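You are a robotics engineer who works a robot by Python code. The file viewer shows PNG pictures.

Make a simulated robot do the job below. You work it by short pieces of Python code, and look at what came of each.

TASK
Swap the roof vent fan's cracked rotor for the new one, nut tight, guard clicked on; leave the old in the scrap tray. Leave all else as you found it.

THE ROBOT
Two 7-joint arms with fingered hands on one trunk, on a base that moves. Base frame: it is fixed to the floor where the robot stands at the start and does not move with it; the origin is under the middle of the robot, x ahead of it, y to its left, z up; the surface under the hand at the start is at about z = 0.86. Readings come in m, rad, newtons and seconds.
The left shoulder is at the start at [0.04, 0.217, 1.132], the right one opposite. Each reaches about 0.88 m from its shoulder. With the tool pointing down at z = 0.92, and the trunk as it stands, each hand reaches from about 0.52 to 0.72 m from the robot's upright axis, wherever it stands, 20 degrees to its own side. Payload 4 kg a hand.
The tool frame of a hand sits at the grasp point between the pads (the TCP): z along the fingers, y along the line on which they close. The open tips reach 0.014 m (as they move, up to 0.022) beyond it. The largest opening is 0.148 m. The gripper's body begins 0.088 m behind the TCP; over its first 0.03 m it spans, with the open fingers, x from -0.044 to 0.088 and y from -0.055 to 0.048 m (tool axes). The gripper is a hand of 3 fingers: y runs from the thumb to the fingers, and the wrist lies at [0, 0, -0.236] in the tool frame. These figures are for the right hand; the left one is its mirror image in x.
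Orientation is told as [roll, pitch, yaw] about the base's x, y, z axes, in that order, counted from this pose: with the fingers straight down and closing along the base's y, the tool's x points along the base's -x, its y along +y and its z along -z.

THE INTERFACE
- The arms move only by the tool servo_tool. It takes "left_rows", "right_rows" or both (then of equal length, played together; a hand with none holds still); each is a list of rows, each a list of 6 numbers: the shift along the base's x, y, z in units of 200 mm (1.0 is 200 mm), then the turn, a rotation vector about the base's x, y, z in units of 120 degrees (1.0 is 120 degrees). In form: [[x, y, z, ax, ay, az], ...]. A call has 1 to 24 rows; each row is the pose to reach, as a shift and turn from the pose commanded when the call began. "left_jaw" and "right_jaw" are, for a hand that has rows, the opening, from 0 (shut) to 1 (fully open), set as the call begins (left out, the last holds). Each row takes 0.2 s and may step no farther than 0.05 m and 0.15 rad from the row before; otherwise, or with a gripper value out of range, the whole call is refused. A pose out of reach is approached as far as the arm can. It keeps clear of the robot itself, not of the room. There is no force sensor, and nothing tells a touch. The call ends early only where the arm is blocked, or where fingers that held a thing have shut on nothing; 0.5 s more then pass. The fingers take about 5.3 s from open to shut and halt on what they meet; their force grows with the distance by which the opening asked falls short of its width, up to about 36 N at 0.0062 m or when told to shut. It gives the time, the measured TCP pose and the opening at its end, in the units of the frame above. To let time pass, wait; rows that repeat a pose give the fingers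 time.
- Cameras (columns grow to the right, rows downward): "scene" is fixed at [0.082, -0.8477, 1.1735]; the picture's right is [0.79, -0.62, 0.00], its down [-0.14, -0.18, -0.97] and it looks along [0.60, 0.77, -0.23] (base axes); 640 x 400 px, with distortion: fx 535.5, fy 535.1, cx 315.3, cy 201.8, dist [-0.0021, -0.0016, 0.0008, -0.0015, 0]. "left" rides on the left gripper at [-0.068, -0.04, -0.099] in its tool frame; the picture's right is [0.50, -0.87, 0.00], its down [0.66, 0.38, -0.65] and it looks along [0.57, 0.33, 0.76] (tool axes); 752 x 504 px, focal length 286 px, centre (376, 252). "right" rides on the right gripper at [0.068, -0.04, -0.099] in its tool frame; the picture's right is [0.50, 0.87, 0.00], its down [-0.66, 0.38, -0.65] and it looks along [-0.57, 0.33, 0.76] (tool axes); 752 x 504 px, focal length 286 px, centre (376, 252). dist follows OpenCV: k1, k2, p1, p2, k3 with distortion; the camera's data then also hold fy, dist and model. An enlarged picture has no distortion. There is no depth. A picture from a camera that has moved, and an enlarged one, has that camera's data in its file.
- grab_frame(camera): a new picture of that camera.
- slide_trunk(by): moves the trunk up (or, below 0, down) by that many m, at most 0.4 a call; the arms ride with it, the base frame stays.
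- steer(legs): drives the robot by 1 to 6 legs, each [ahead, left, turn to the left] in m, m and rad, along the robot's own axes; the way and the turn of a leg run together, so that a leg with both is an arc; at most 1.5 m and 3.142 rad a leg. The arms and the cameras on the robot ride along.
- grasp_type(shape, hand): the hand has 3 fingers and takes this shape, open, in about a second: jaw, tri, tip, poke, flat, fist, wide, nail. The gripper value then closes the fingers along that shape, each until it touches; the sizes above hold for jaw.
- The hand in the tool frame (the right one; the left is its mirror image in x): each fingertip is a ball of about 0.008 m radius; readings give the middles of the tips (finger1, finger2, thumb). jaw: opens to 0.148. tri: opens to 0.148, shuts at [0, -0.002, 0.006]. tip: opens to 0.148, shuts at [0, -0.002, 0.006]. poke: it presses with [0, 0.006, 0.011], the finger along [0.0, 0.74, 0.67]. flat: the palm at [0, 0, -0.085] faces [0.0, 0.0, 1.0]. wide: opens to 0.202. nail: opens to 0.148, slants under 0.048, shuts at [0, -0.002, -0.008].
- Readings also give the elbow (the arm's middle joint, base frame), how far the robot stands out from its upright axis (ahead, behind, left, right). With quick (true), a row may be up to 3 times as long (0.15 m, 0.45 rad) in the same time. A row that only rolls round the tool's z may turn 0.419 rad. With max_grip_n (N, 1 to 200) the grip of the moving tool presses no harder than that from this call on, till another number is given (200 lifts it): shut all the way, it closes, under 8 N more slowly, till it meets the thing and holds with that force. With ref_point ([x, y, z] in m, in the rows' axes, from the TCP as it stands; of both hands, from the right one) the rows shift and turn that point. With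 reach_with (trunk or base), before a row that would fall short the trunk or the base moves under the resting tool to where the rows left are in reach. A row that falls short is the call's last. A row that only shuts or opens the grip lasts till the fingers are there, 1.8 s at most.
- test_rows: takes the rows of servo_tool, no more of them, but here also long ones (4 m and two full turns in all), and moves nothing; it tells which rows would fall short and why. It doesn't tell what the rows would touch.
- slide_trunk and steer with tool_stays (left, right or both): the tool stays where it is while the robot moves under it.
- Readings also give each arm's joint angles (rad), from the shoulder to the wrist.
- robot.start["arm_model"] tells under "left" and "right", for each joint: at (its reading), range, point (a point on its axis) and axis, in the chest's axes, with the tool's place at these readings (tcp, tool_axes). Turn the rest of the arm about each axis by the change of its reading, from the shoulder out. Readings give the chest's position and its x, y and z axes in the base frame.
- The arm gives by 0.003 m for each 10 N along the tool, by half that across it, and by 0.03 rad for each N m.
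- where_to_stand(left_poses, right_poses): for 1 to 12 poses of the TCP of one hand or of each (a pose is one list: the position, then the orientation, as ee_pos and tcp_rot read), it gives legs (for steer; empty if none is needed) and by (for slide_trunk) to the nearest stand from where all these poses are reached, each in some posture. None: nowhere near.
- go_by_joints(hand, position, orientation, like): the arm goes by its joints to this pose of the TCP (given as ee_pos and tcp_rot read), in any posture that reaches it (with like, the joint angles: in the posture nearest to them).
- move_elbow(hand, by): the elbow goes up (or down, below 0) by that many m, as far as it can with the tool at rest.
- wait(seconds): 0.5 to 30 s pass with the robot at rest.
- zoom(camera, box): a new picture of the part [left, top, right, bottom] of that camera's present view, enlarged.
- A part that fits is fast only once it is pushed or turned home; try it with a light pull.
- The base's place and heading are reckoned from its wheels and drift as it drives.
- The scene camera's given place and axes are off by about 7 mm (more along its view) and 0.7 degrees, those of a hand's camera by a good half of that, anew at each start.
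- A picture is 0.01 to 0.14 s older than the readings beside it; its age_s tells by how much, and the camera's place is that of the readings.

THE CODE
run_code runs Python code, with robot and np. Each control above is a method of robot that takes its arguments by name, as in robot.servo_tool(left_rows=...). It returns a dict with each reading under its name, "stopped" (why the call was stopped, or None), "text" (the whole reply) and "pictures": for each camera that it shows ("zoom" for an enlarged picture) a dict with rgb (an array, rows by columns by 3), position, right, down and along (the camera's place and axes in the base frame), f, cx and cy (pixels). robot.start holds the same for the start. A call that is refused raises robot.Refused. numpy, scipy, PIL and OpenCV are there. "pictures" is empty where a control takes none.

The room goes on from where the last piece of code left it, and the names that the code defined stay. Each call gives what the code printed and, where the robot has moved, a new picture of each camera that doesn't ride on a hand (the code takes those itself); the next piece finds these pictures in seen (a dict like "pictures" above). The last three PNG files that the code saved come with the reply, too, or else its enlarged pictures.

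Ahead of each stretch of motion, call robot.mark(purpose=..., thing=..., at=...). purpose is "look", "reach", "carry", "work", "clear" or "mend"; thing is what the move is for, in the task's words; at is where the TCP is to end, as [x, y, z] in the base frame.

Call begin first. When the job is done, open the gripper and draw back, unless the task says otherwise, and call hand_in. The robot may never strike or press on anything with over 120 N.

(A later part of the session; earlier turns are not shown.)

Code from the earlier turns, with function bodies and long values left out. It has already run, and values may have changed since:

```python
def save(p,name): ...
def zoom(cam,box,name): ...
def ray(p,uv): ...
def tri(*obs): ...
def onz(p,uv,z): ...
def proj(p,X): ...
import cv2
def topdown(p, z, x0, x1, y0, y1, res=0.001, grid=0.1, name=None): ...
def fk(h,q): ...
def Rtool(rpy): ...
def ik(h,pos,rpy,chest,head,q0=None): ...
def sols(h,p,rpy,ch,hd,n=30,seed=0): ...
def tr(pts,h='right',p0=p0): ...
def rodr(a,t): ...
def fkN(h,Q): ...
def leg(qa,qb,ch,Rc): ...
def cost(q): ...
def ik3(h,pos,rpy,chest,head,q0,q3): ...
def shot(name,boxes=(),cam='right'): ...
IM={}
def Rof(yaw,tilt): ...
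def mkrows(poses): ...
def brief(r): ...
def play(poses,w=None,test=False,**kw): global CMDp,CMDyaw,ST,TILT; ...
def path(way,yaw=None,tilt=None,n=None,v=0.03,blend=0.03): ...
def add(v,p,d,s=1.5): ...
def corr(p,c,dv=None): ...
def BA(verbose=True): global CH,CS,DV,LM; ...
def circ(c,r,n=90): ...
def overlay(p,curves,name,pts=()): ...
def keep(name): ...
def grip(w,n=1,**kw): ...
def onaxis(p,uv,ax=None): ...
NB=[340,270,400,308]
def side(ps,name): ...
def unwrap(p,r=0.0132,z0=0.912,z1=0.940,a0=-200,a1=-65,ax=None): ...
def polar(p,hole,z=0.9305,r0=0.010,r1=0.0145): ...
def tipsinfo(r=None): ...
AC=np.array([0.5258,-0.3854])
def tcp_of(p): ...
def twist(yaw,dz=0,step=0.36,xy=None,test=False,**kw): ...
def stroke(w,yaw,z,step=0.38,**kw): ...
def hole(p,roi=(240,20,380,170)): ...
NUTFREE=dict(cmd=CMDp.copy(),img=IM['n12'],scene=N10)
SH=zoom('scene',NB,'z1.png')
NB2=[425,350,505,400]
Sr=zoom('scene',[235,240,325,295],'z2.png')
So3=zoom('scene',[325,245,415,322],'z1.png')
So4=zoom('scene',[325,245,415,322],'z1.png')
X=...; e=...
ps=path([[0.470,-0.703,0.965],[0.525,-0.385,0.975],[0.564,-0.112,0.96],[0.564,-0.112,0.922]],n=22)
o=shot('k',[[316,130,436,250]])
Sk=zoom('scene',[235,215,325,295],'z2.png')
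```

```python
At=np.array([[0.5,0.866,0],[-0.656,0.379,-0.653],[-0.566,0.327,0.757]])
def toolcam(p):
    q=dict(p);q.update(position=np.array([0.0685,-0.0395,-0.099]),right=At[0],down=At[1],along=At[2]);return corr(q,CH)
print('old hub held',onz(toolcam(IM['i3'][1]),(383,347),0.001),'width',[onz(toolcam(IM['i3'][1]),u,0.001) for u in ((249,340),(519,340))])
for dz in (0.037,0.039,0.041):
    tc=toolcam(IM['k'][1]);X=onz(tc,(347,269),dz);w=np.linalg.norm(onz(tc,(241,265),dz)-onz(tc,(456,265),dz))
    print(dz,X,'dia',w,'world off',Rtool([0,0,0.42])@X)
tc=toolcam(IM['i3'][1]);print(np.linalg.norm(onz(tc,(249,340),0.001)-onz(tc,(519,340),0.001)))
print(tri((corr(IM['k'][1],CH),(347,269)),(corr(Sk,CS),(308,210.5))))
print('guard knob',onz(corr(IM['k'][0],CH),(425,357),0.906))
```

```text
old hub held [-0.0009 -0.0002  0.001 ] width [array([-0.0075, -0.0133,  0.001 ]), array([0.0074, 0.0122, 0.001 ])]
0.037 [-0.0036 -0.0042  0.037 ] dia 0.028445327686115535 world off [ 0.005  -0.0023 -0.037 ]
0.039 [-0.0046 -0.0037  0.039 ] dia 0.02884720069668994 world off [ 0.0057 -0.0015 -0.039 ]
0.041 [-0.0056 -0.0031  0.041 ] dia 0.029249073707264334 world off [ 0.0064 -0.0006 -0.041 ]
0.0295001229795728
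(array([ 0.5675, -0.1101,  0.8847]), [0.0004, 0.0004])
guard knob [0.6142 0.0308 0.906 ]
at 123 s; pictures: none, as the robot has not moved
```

```python
robot.mark(purpose='reach',thing='new rotor',at=[0.5673,-0.1117,0.8855])
r=play(path([[0.5695,-0.1125,0.905],[0.5695,-0.1125,0.883]],n=6,blend=0.008),w=0.040)
o=shot('l',[[316,150,436,270]])
r=grip(0,max_grip_n=15);tipsinfo();o=shot('l2',[[316,150,436,270]]);Sl=zoom('scene',[235,215,325,295],'z2.png')
side([IM['l'][1],IM['l2'][1]],'s1.png');side([IM['i'][1],IM['i2'][1]],'s2.png')
```

```text
t 124.7 stopped None | cmd [ 0.5695 -0.1125  0.883 ] 0.42 | pos [0.5681, -0.1121, 0.886] rot [-0.002, -0.003, 0.423] zaxis [ 0.0036 -0.0006] w 0.0403
   q [1.63, -0.131, 1.66, 2.077, 1.018, 1.772, -0.503] elbow [0.4127, 0.1157, 1.1493] tips [[0.0241, 0.014, 0.0053], [-0.0232, 0.0133, 0.0058], [0.0002, -0.0278, 0.0063]] base [-0.0056, -0.0551, 0.845] chest [-0.0041, -0.0488, 1.131]
   NOTE ["right joints allow a turn about the tool's z of: [4.014, -4.014]"]
t 126.2 stopped None | cmd [ 0.5695 -0.1125  0.883 ] 0.42 | pos [0.5682, -0.1113, 0.8837] rot [-0.002, -0.003, 0.423] zaxis [ 0.0036 -0.0006] w 0.0264
   q [1.628, -0.131, 1.662, 2.075, 1.019, 1.772, -0.503] elbow [0.4088, 0.1163, 1.1468] tips [[0.0168, 0.0112, 0.0061], [-0.0171, 0.0088, 0.0054], [-0.0002, -0.0205, 0.0061]] base [-0.0056, -0.0551, 0.845] chest [-0.004, -0.0488, 1.1309]
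   NOTE ["right joints allow a turn about the tool's z of: [4.014, -4.014]"]
   tip angles [ 34. 153. -91.] radii [0.0202 0.0192 0.0205]
at 126 s; pictures: scene, z2.png, s1.png, s2.png
```

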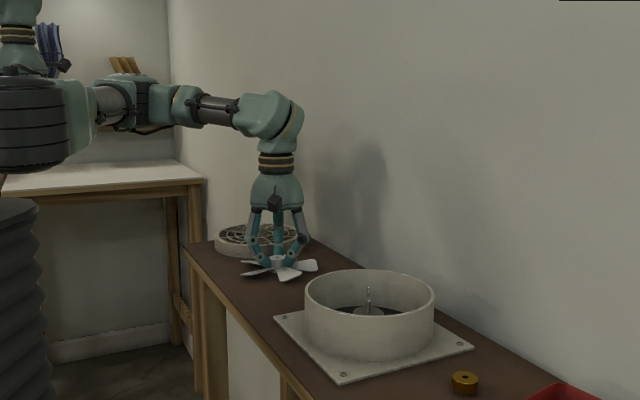

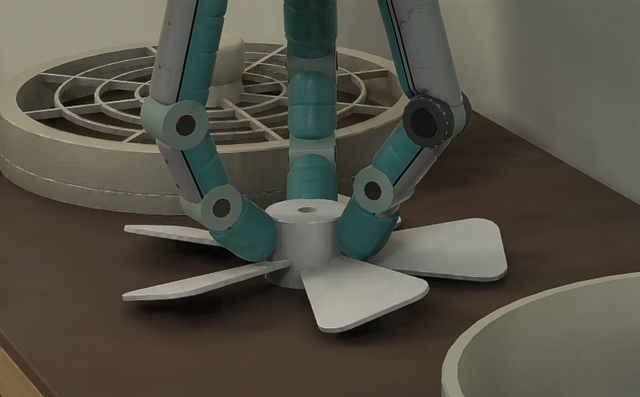

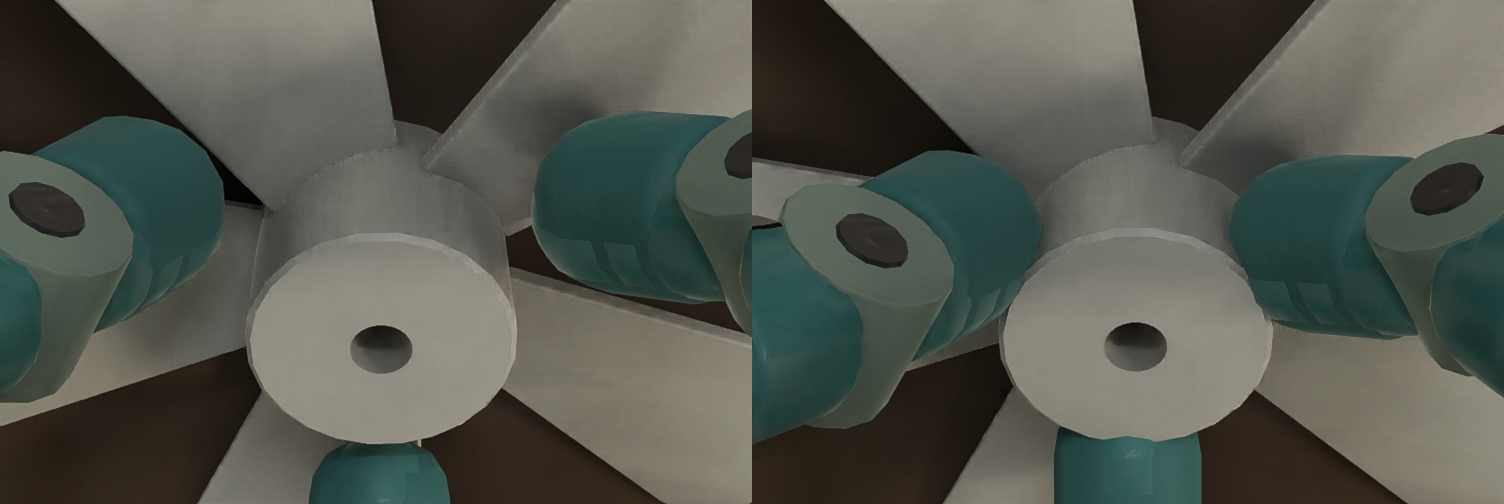

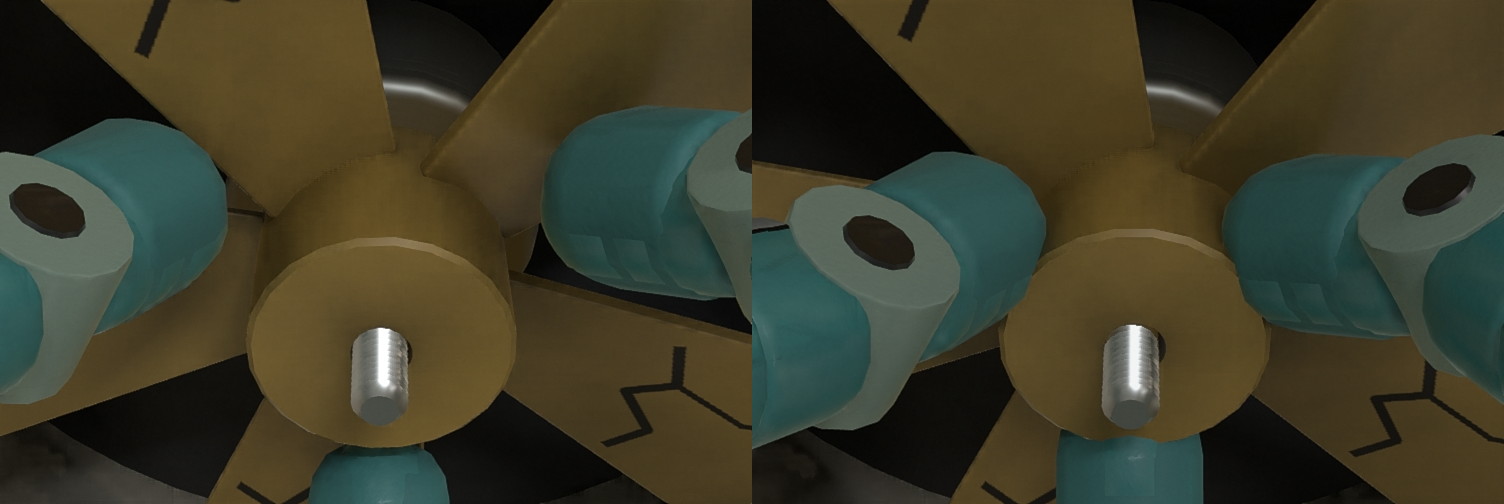

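```python
robot.mark(purpose='carry',thing='new rotor',at=[0.5235,-0.3847,0.955])
r=play(path([[0.5695,-0.1125,0.955],[0.55,-0.23,0.972],[*AC,0.972],[*AC,0.953]],n=18,blend=0.035));tipsinfo()
Sm=zoom('scene',[325,245,415,322],'z1.png');Sm2=zoom('scene',[340,258,400,298],'z1.png');o=shot('m',[[316,130,436,250]]);keep('m')
side([Sm,Sm2],'s1.png');side([o[0],o[1]],'s2.png')
```

```text
t 130.6 stopped None | cmd [ 0.5258 -0.3854  0.953 ] 0.42 | pos [0.5233, -0.3854, 0.9553] rot [-0.002, -0.003, 0.423] zaxis [ 0.0036 -0.0006] w 0.0265
   q [2.023, 0.559, 1.473, 1.984, 0.831, 1.534, -0.981] elbow [0.5163, -0.1185, 1.2652] tips [[0.0178, 0.0103, 0.0057], [-0.0158, 0.0093, 0.0051], [0.0005, -0.0205, 0.0065]] base [-0.0056, -0.0551, 0.845] chest [-0.0034, -0.0501, 1.1317]
   NOTE ["right joints allow a turn about the tool's z of: [4.887, -3.316]"]
   tip angles [ 30. 150. -89.] radii [0.0206 0.0183 0.0205]
at 131 s; pictures: scene, m_1.png, s1.png, s2.png
```

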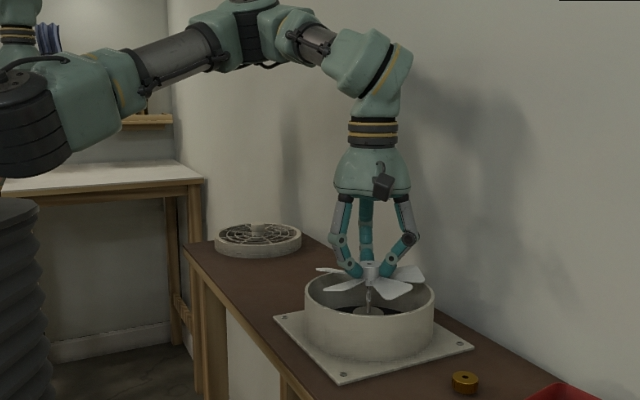

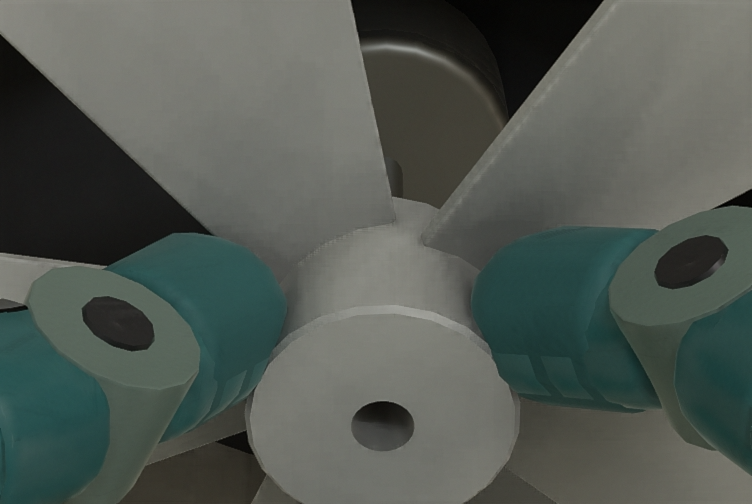

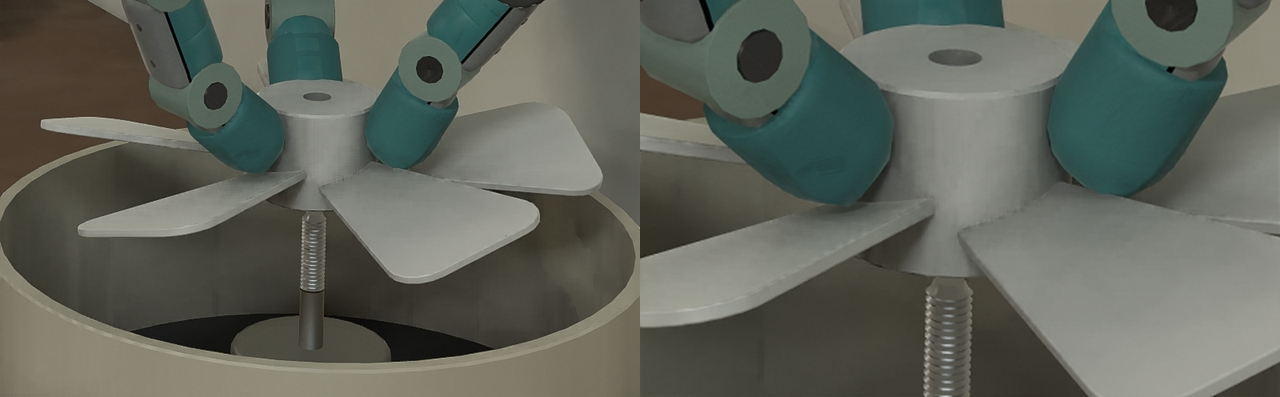

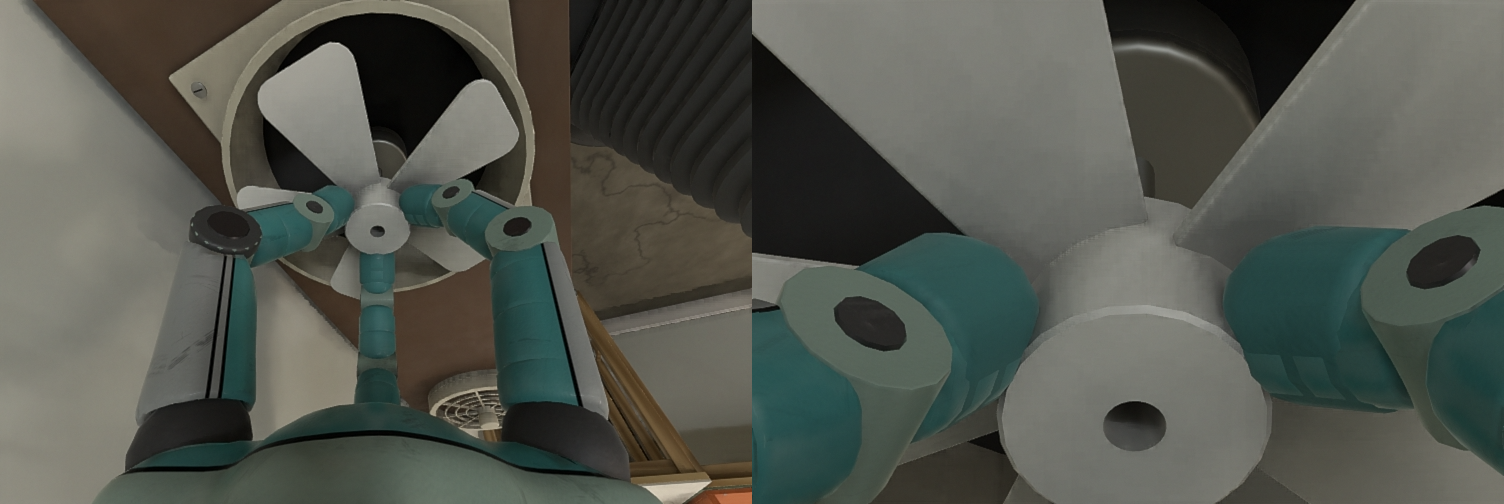

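```python
robot.mark(purpose='carry',thing='new rotor',at=[0.5235,-0.3847,0.9145])
r=play(path([[*AC,0.944]],n=5));tipsinfo()
Sm3=zoom('scene',[340,258,400,298],'z1.png');o=shot('m2',[[316,130,436,250]])
side([Sm2,Sm3],'s1.png');side([IM['m'][1],o[1]],'s2.png')
```

```text
t 131.8 stopped None | cmd [ 0.5258 -0.3854  0.944 ] 0.42 | pos [0.5232, -0.3857, 0.9471] rot [-0.002, -0.003, 0.423] zaxis [ 0.0036 -0.0006] w 0.0264
   q [2.007, 0.564, 1.494, 1.991, 0.857, 1.524, -0.988] elbow [0.5182, -0.1155, 1.2555] tips [[0.017, 0.0099, 0.0063], [-0.0166, 0.0092, 0.0049], [0.0005, -0.0205, 0.0065]] base [-0.0056, -0.0551, 0.845] chest [-0.0033, -0.0497, 1.1317]
   NOTE ["right joints allow a turn about the tool's z of: [4.887, -3.316]"]
   tip angles [ 30. 151. -89.] radii [0.0197 0.019  0.0205]
at 132 s; pictures: scene, m2_1.png, s1.png, s2.png
```

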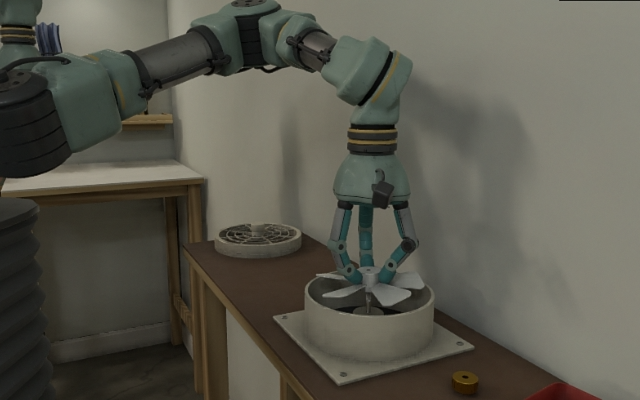

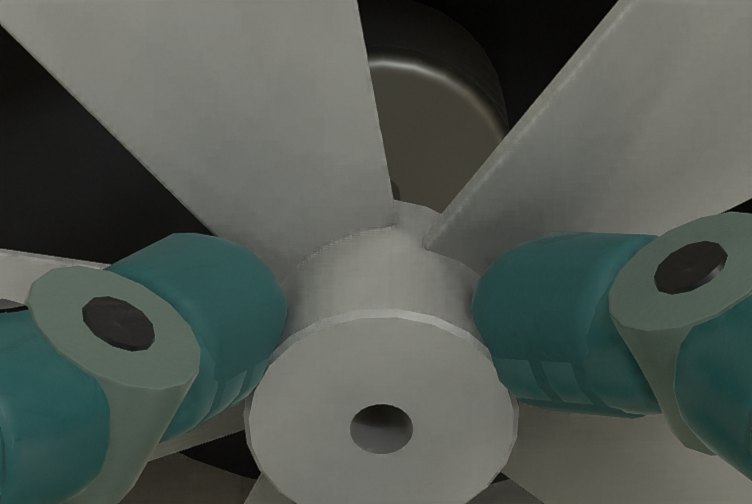

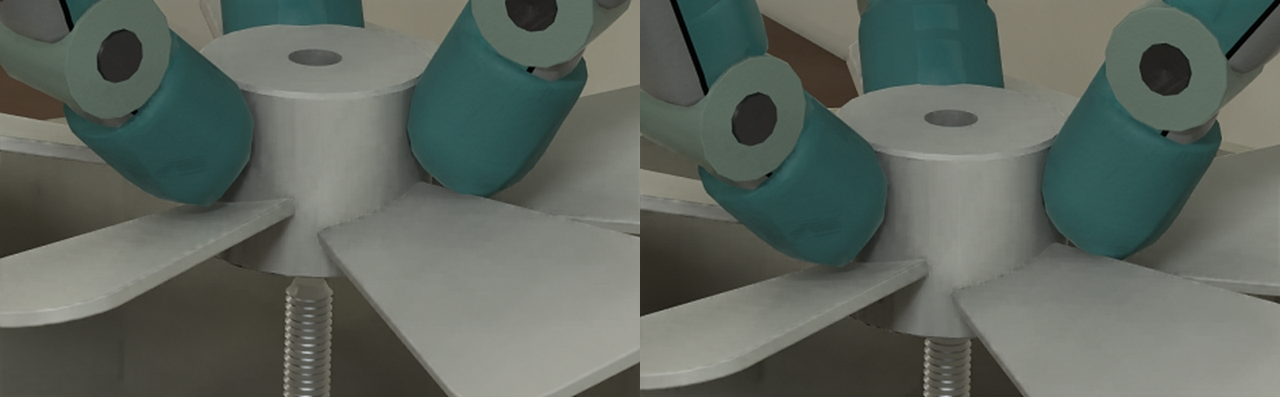

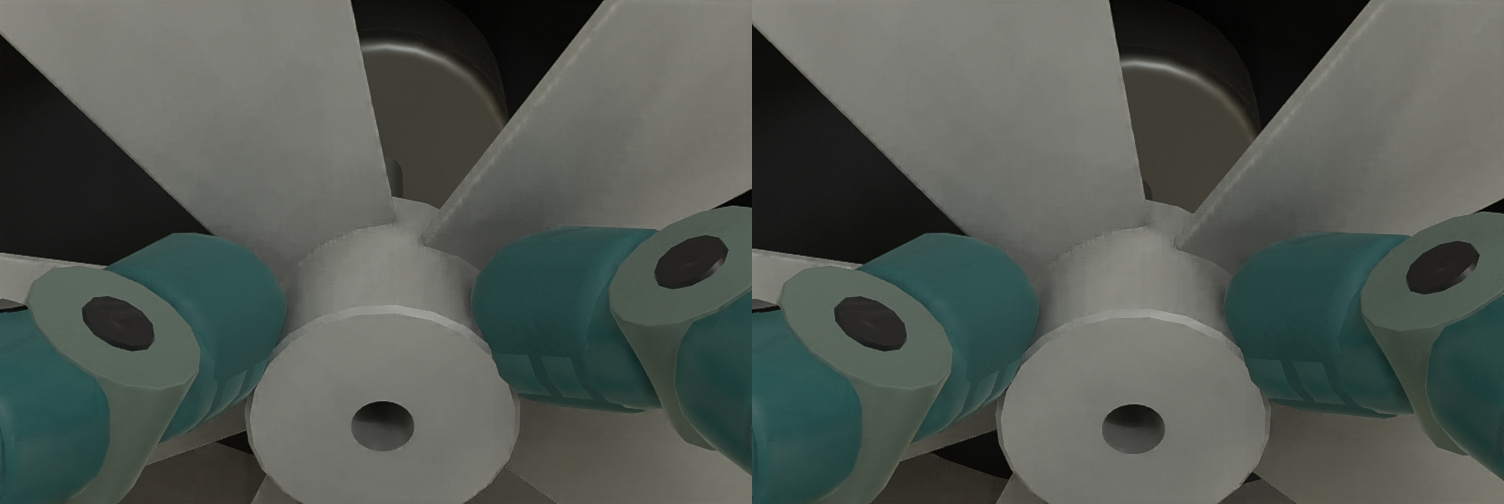

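```python
def track(pa,pb,box):
    a=np.asarray(pa['rgb']).astype(np.float32).mean(2);b=np.asarray(pb['rgb']).astype(np.float32).mean(2)
    m=cv2.matchTemplate(b,a[box[1]:box[3],box[0]:box[2]],cv2.TM_CCOEFF_NORMED);_,s,_,l=cv2.minMaxLoc(m);return l[0]-box[0],l[1]-box[1],round(s,2)
r=play(path([[*AC,0.937]],n=3))
Sm4=zoom('scene',[340,258,400,298],'z1.png');d=track(Sm3,Sm4,(265,100,355,140));print(d)
if d[1]>42:
    r=play(path([[*AC,0.9115]],n=7));tipsinfo()
Sm5=zoom('scene',NB,'z1.png');o=shot('m3',[[316,150,436,270]])
side([SH,Sm5],'s1.png');side([IM['i2'][1],o[1]],'s2.png')
```

```text
t 132.7 stopped None | cmd [ 0.5258 -0.3854  0.937 ] 0.42 | pos [0.5239, -0.3849, 0.9402] rot [0.0, -0.005, 0.423] zaxis [0.0046 0.0021] w 0.0264
   q [1.993, 0.572, 1.515, 1.995, 0.88, 1.515, -0.991] elbow [0.5224, -0.1175, 1.2495] tips [[0.017, 0.0099, 0.0063], [-0.0166, 0.0092, 0.0049], [-0.0003, -0.0196, 0.005]] base [-0.0056, -0.0551, 0.845] chest [-0.003, -0.0496, 1.1317]
   NOTE ["right joints allow a turn about the tool's z of: [4.887, -3.316]"]
(-1, 58, 0.98)
t 134.8 stopped None | cmd [ 0.5258 -0.3854  0.9115] 0.42 | pos [0.5254, -0.385, 0.9152] rot [0.0, -0.005, 0.421] zaxis [0.0046 0.002 ] w 0.0265
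   q [1.944, 0.595, 1.581, 2.002, 0.953, 1.484, -1.005] elbow [0.5289, -0.1203, 1.2379] tips [[0.017, 0.0099, 0.0063], [-0.0166, 0.0092, 0.0049], [-0.0003, -0.0196, 0.005]] base [-0.0056, -0.0551, 0.845] chest [-0.0037, -0.0492, 1.1315]
   NOTE ["right joints allow a turn about the tool's z of: [4.712, -3.316]"]
   tip angles [ 30. 151. -91.] radii [0.0197 0.019  0.0196]
at 135 s; pictures: scene, m3_1.png, s1.png, s2.png
```

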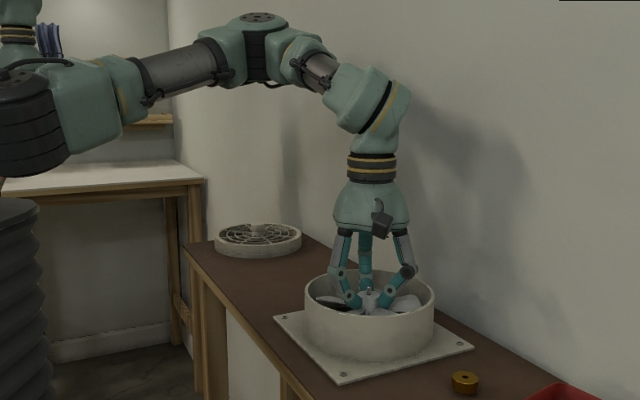

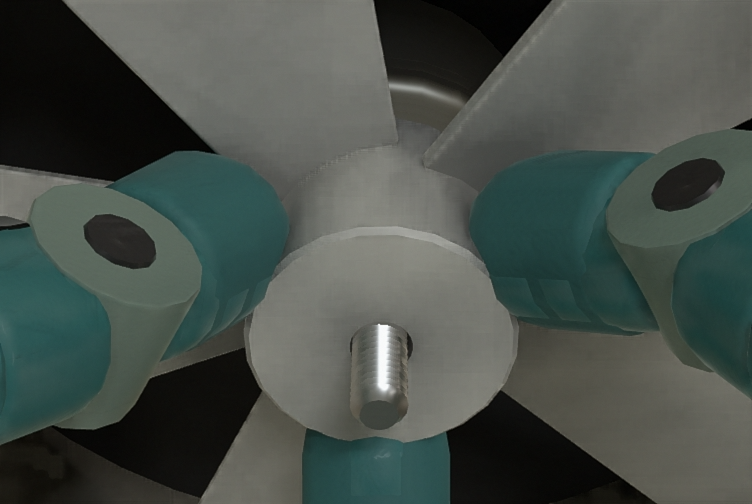

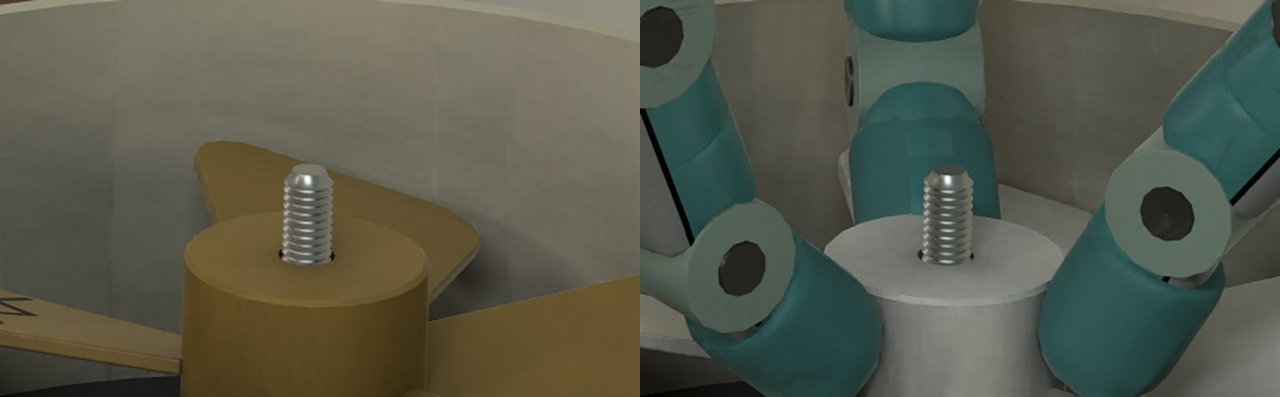

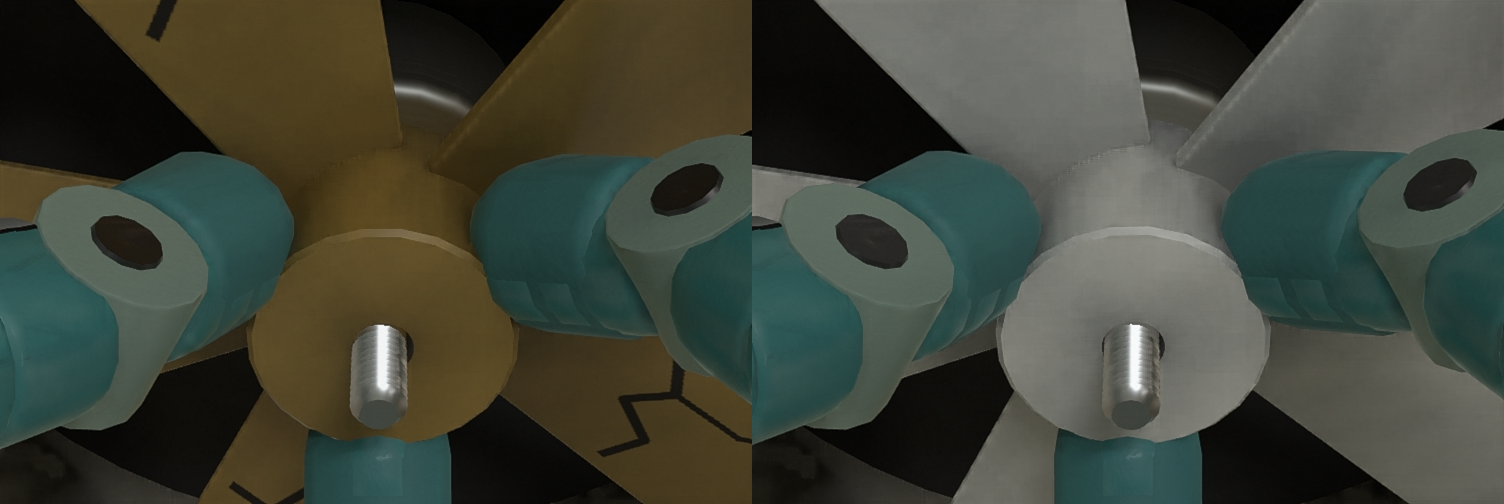

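```python
robot.mark(purpose='clear',thing='new rotor',at=[0.5235,-0.3847,0.9145])
r=grip(0.041)
robot.mark(purpose='reach',thing='nut',at=[0.5125,-0.5445,0.876])
r=play(path([[*AC,0.96],[0.515,-0.545,0.955],[0.515,-0.545,0.873]],yaw=1.4,n=16,blend=0.02));tipsinfo()
Sp=zoom('scene',NB,'z1.png');Sp2=zoom('scene',NB2,'z2.png');o=shot('p',[[316,150,436,270]]);keep('p')
side([Sp,Sp2],'s1.png');side([o[0],o[1]],'s2.png')
```

```text
t 136.5 stopped None | cmd [ 0.5258 -0.3854  0.9115] 0.42 | pos [0.523, -0.3855, 0.9148] rot [-0.002, -0.003, 0.421] zaxis [ 0.0036 -0.0006] w 0.0424
   q [1.943, 0.595, 1.58, 2.002, 0.951, 1.484, -1.004] elbow [0.5302, -0.1208, 1.2334] tips [[0.0248, 0.0141, 0.0056], [-0.0263, 0.0139, 0.0044], [-0.0005, -0.0279, 0.0059]] base [-0.0056, -0.0551, 0.845] chest [-0.0046, -0.05, 1.1308]
   NOTE ["right joints allow a turn about the tool's z of: [4.712, -3.316]"]
t 140.3 stopped None | cmd [ 0.515 -0.545  0.873] 1.4 | pos [0.5119, -0.5452, 0.8751] rot [0.004, -0.004, 1.397] zaxis [-0.0032  0.0046] w 0.0414
   q [2.395, 1.028, 1.457, 1.566, 0.778, 1.173, -1.784] elbow [0.4974, -0.3029, 1.2551] tips [[0.0248, 0.0141, 0.0056], [-0.0237, 0.0137, 0.0054], [-0.0005, -0.0279, 0.0059]] base [-0.0056, -0.0551, 0.845] chest [-0.0031, -0.0524, 1.132]
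   NOTE ["right joints allow a turn about the tool's z of: [5.76, -1.571]"]
   tip angles [ 30. 150. -91.] radii [0.0285 0.0274 0.0279]
at 140 s; pictures: scene, p_1.png, s1.png, s2.png
```

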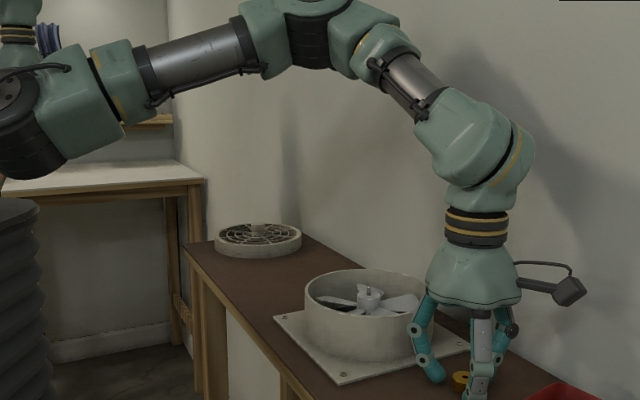

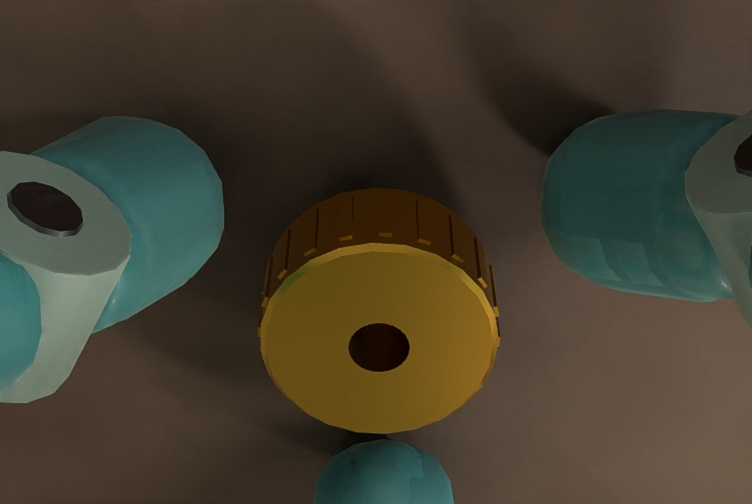

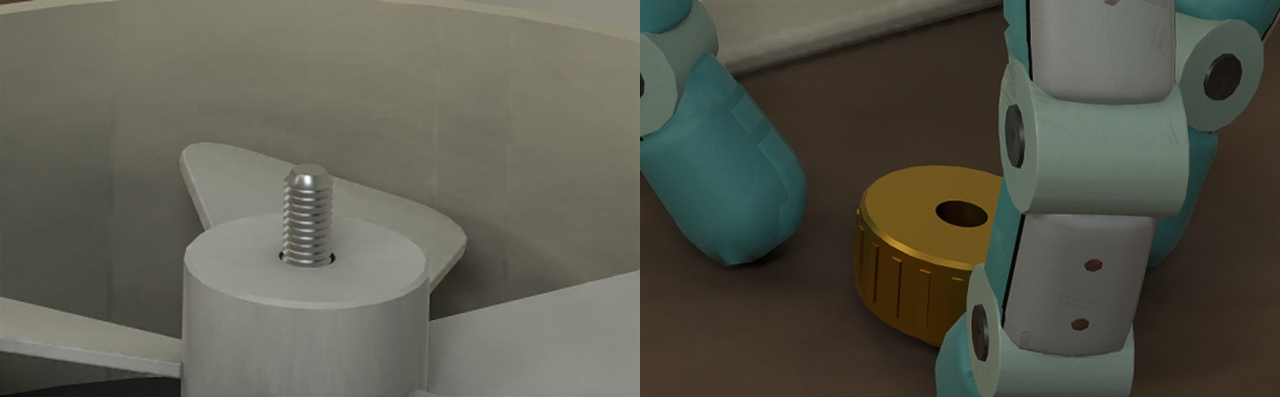

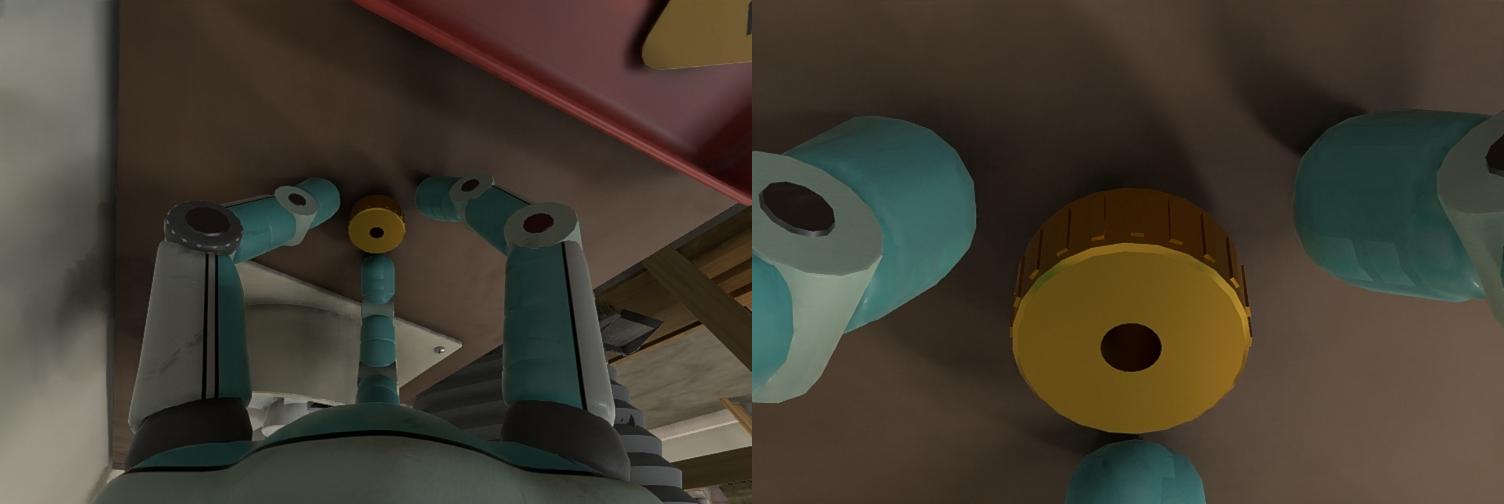

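```python
r=grip(0,max_grip_n=14);tipsinfo();o=shot('p2',[[316,150,436,270]])
if 0.017<r['right_grip_width']<0.028:
    robot.mark(purpose='carry',thing='nut',at=[0.5235,-0.3847,0.945])
    r=play(path([[0.515,-0.545,0.958],[*AC,0.962],[*AC,0.943]],yaw=2.45,n=15,blend=0.02));tipsinfo()
Sq=zoom('scene',[340,258,400,298],'z1.png');o=shot('q',[[316,150,436,270]]);keep('q')
side([IM['p2'][1],o[1]],'s1.png');side([NUTFREE['img'][1],o[1]],'s2.png');save(Sq,'s3.png')
```

```text
t 141.8 stopped None | cmd [ 0.515 -0.545  0.873] 1.4 | pos [0.5121, -0.5453, 0.8747] rot [0.004, -0.003, 1.401] zaxis [-0.0034  0.0036] w 0.0241
   q [2.395, 1.028, 1.457, 1.564, 0.778, 1.173, -1.784] elbow [0.4974, -0.3029, 1.2551] tips [[0.0144, 0.0084, 0.0042], [-0.0157, 0.0088, 0.0051], [0.0002, -0.0184, 0.0055]] base [-0.0056, -0.0551, 0.845] chest [-0.003, -0.0526, 1.132]
   NOTE ["right joints allow a turn about the tool's z of: [5.76, -1.571]"]
   tip angles [ 30. 151. -89.] radii [0.0167 0.018  0.0184]
t 145.6 stopped None | cmd [ 0.5258 -0.3854  0.943 ] 2.45 | pos [0.5229, -0.3869, 0.9455] rot [-0.002, -0.002, 2.447] zaxis [-0.0003  0.0028] w 0.0234
   q [2.566, 0.572, 1.646, 1.983, 0.628, 0.871, -2.463] elbow [0.4531, -0.1947, 1.3695] tips [[0.0157, 0.0077, 0.0043], [-0.0157, 0.0088, 0.0051], [0.0002, -0.0184, 0.0055]] base [-0.0056, -0.0551, 0.845] chest [-0.0024, -0.0515, 1.1307]
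   NOTE ["right joints allow a turn about the tool's z of: [6.283, -1.222]"]
   tip angles [ 26. 151. -89.] radii [0.0175 0.018  0.0184]
at 146 s; pictures: scene, s1.png, s2.png, s3.png
```

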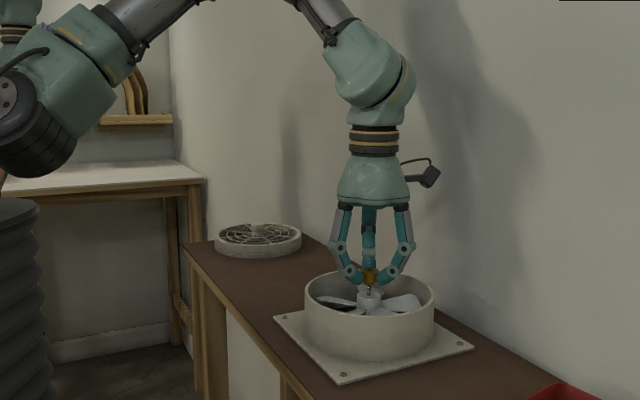

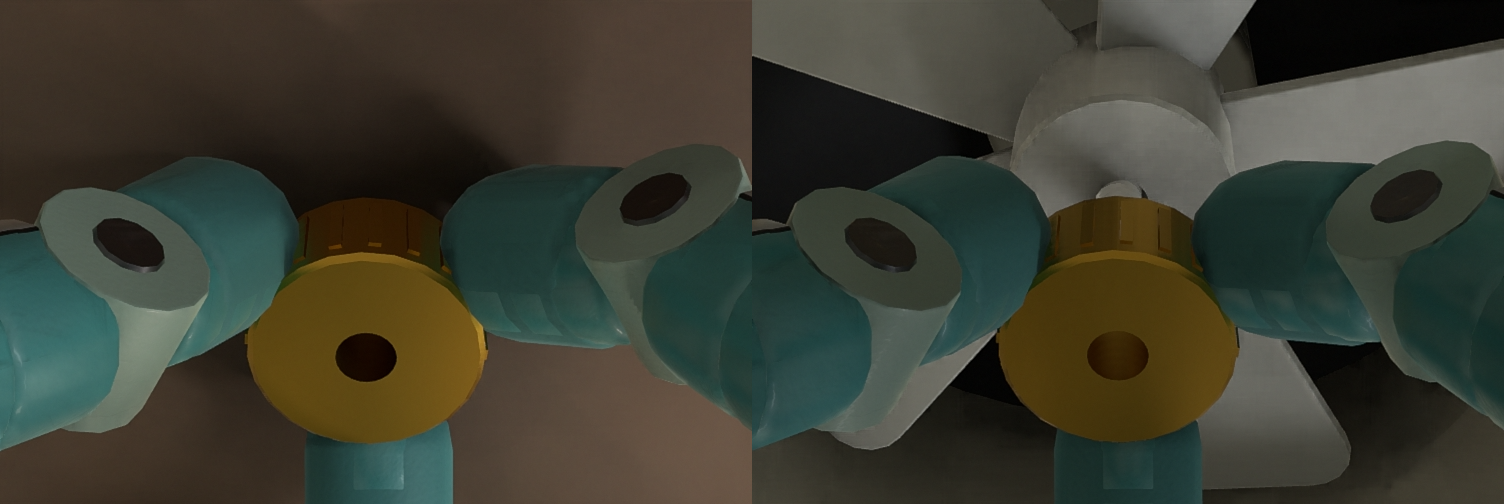

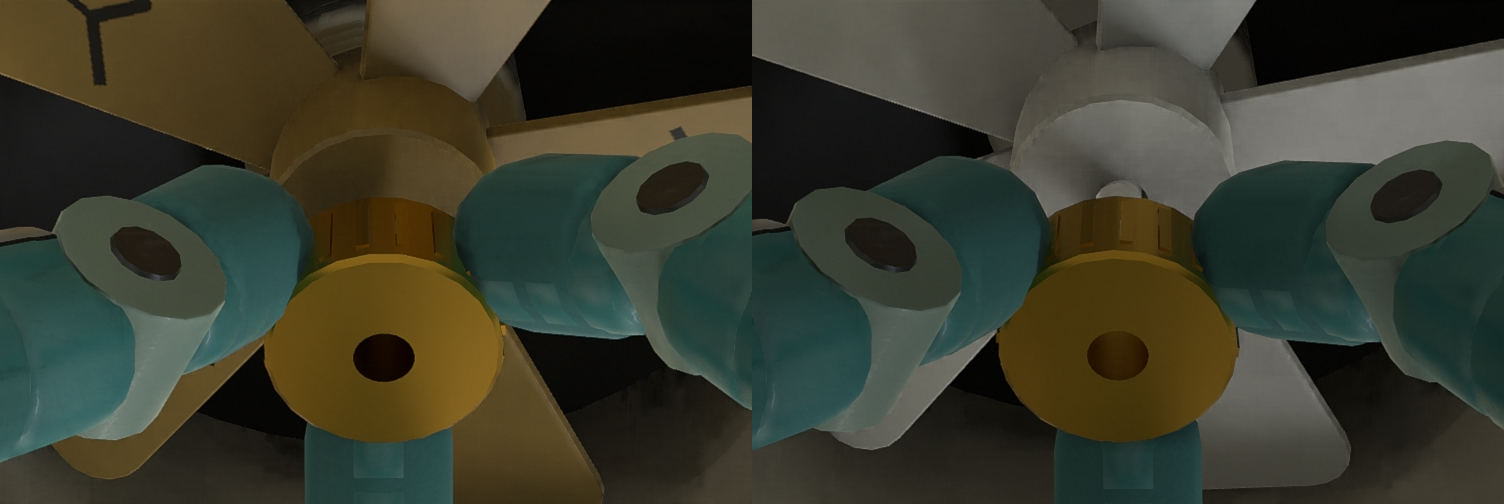

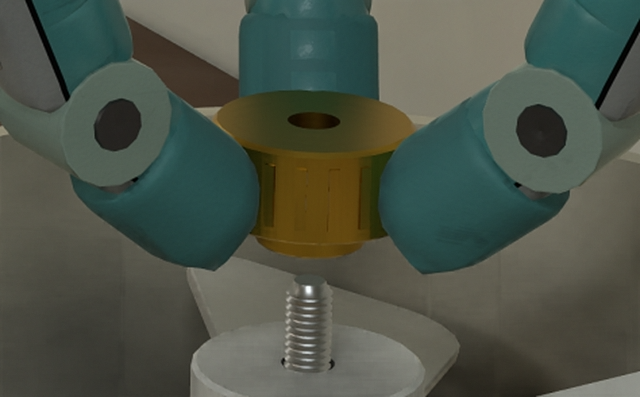

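```python
print(onaxis(corr(Sq,CS),(314,121)))
robot.mark(purpose='carry',thing='nut',at=[0.5235,-0.3847,0.934])
r=play(path([[*AC,0.930]],n=6));tipsinfo()
N11=zoom('scene',NB,'z2.png');X,uv,s=hole(N11);o=shot('q2',[[316,150,436,270]])
```

```text
[ 0.5235 -0.3847  0.9467]
t 147.4 stopped None | cmd [ 0.5258 -0.3854  0.93  ] 2.45 | pos [0.5241, -0.3861, 0.9346] rot [-0.002, 0.0, 2.447] zaxis [0.0013 0.0015] w 0.0234
   q [2.56, 0.593, 1.67, 1.993, 0.663, 0.829, -2.466] elbow [0.4559, -0.1999, 1.3696] tips [[0.0157, 0.0077, 0.0043], [-0.0157, 0.0088, 0.0051], [0.0002, -0.0184, 0.0055]] base [-0.0056, -0.0551, 0.845] chest [-0.0022, -0.0519, 1.1307]
   NOTE ["right joints allow a turn about the tool's z of: [6.283, -1.222]"]
   tip angles [ 26. 151. -89.] radii [0.0175 0.018  0.0184]
   hole (312, 98) 0.84 [ 0.5236 -0.3848  0.9345]
at 147 s; pictures: scene, z2.png, q2_0.png, q2_1.png
```

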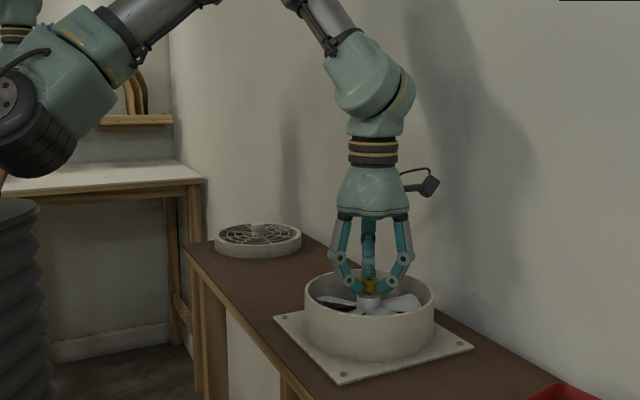

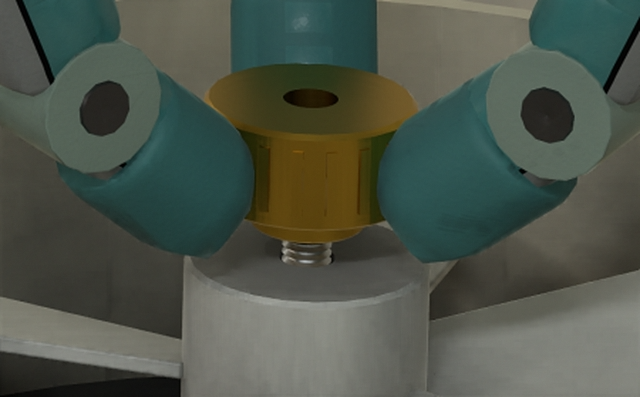

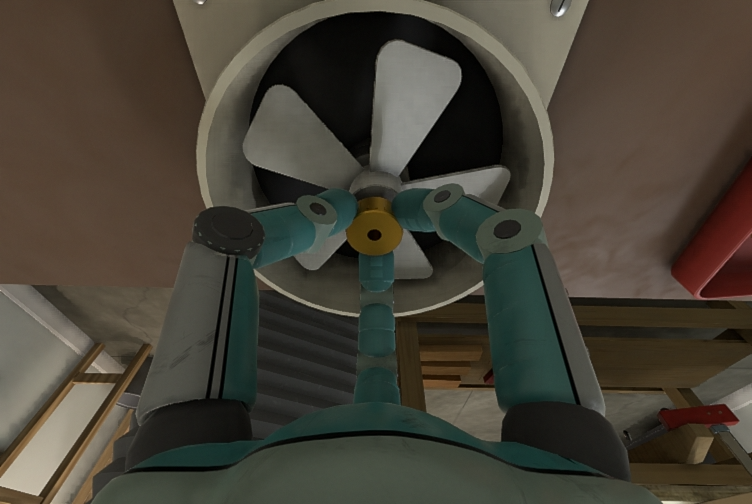

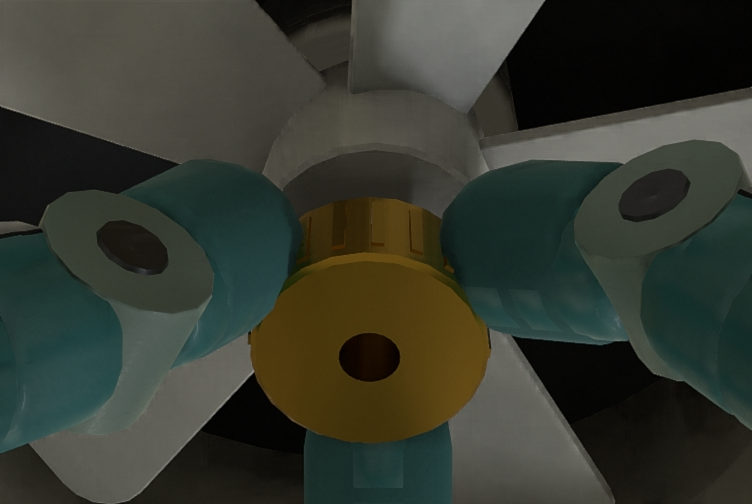

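```python
robot.mark(purpose='work',thing='nut',at=[0.5235,-0.3847,0.933])
r=twist(-3.8,-0.0015,step=0.35);tipsinfo()
N12=zoom('scene',NB,'z2.png');X,uv,s=hole(N12);o=shot('q3',[[316,150,436,270]])
side([N11,N12],'s1.png');side([IM['q2'][1],o[1]],'s2.png');save(o[0],'s3.png')
```

```text
t 151.7 stopped None | cmd [ 0.5258 -0.3854  0.9285] -3.8 | pos [0.5241, -0.3855, 0.9326] rot [-0.001, -0.001, 2.485] zaxis [-0.0002  0.0014] w 0.0234
   q [1.318, 0.641, 1.391, 1.993, 0.597, 2.562, 2.576] elbow [0.538, -0.1305, 1.0669] tips [[0.014, 0.008, 0.005], [-0.0157, 0.0088, 0.0051], [0.0002, -0.0184, 0.0055]] base [-0.0057, -0.0551, 0.845] chest [-0.0022, -0.0517, 1.1303]
   NOTE ["right joints allow a turn about the tool's z of: [0.524, -6.283]"]
   tip angles [ 30. 151. -89.] radii [0.0161 0.018  0.0184]
   hole (311, 106) 0.9 [ 0.5235 -0.3847  0.9334]
at 152 s; pictures: scene, s1.png, s2.png, s3.png
```

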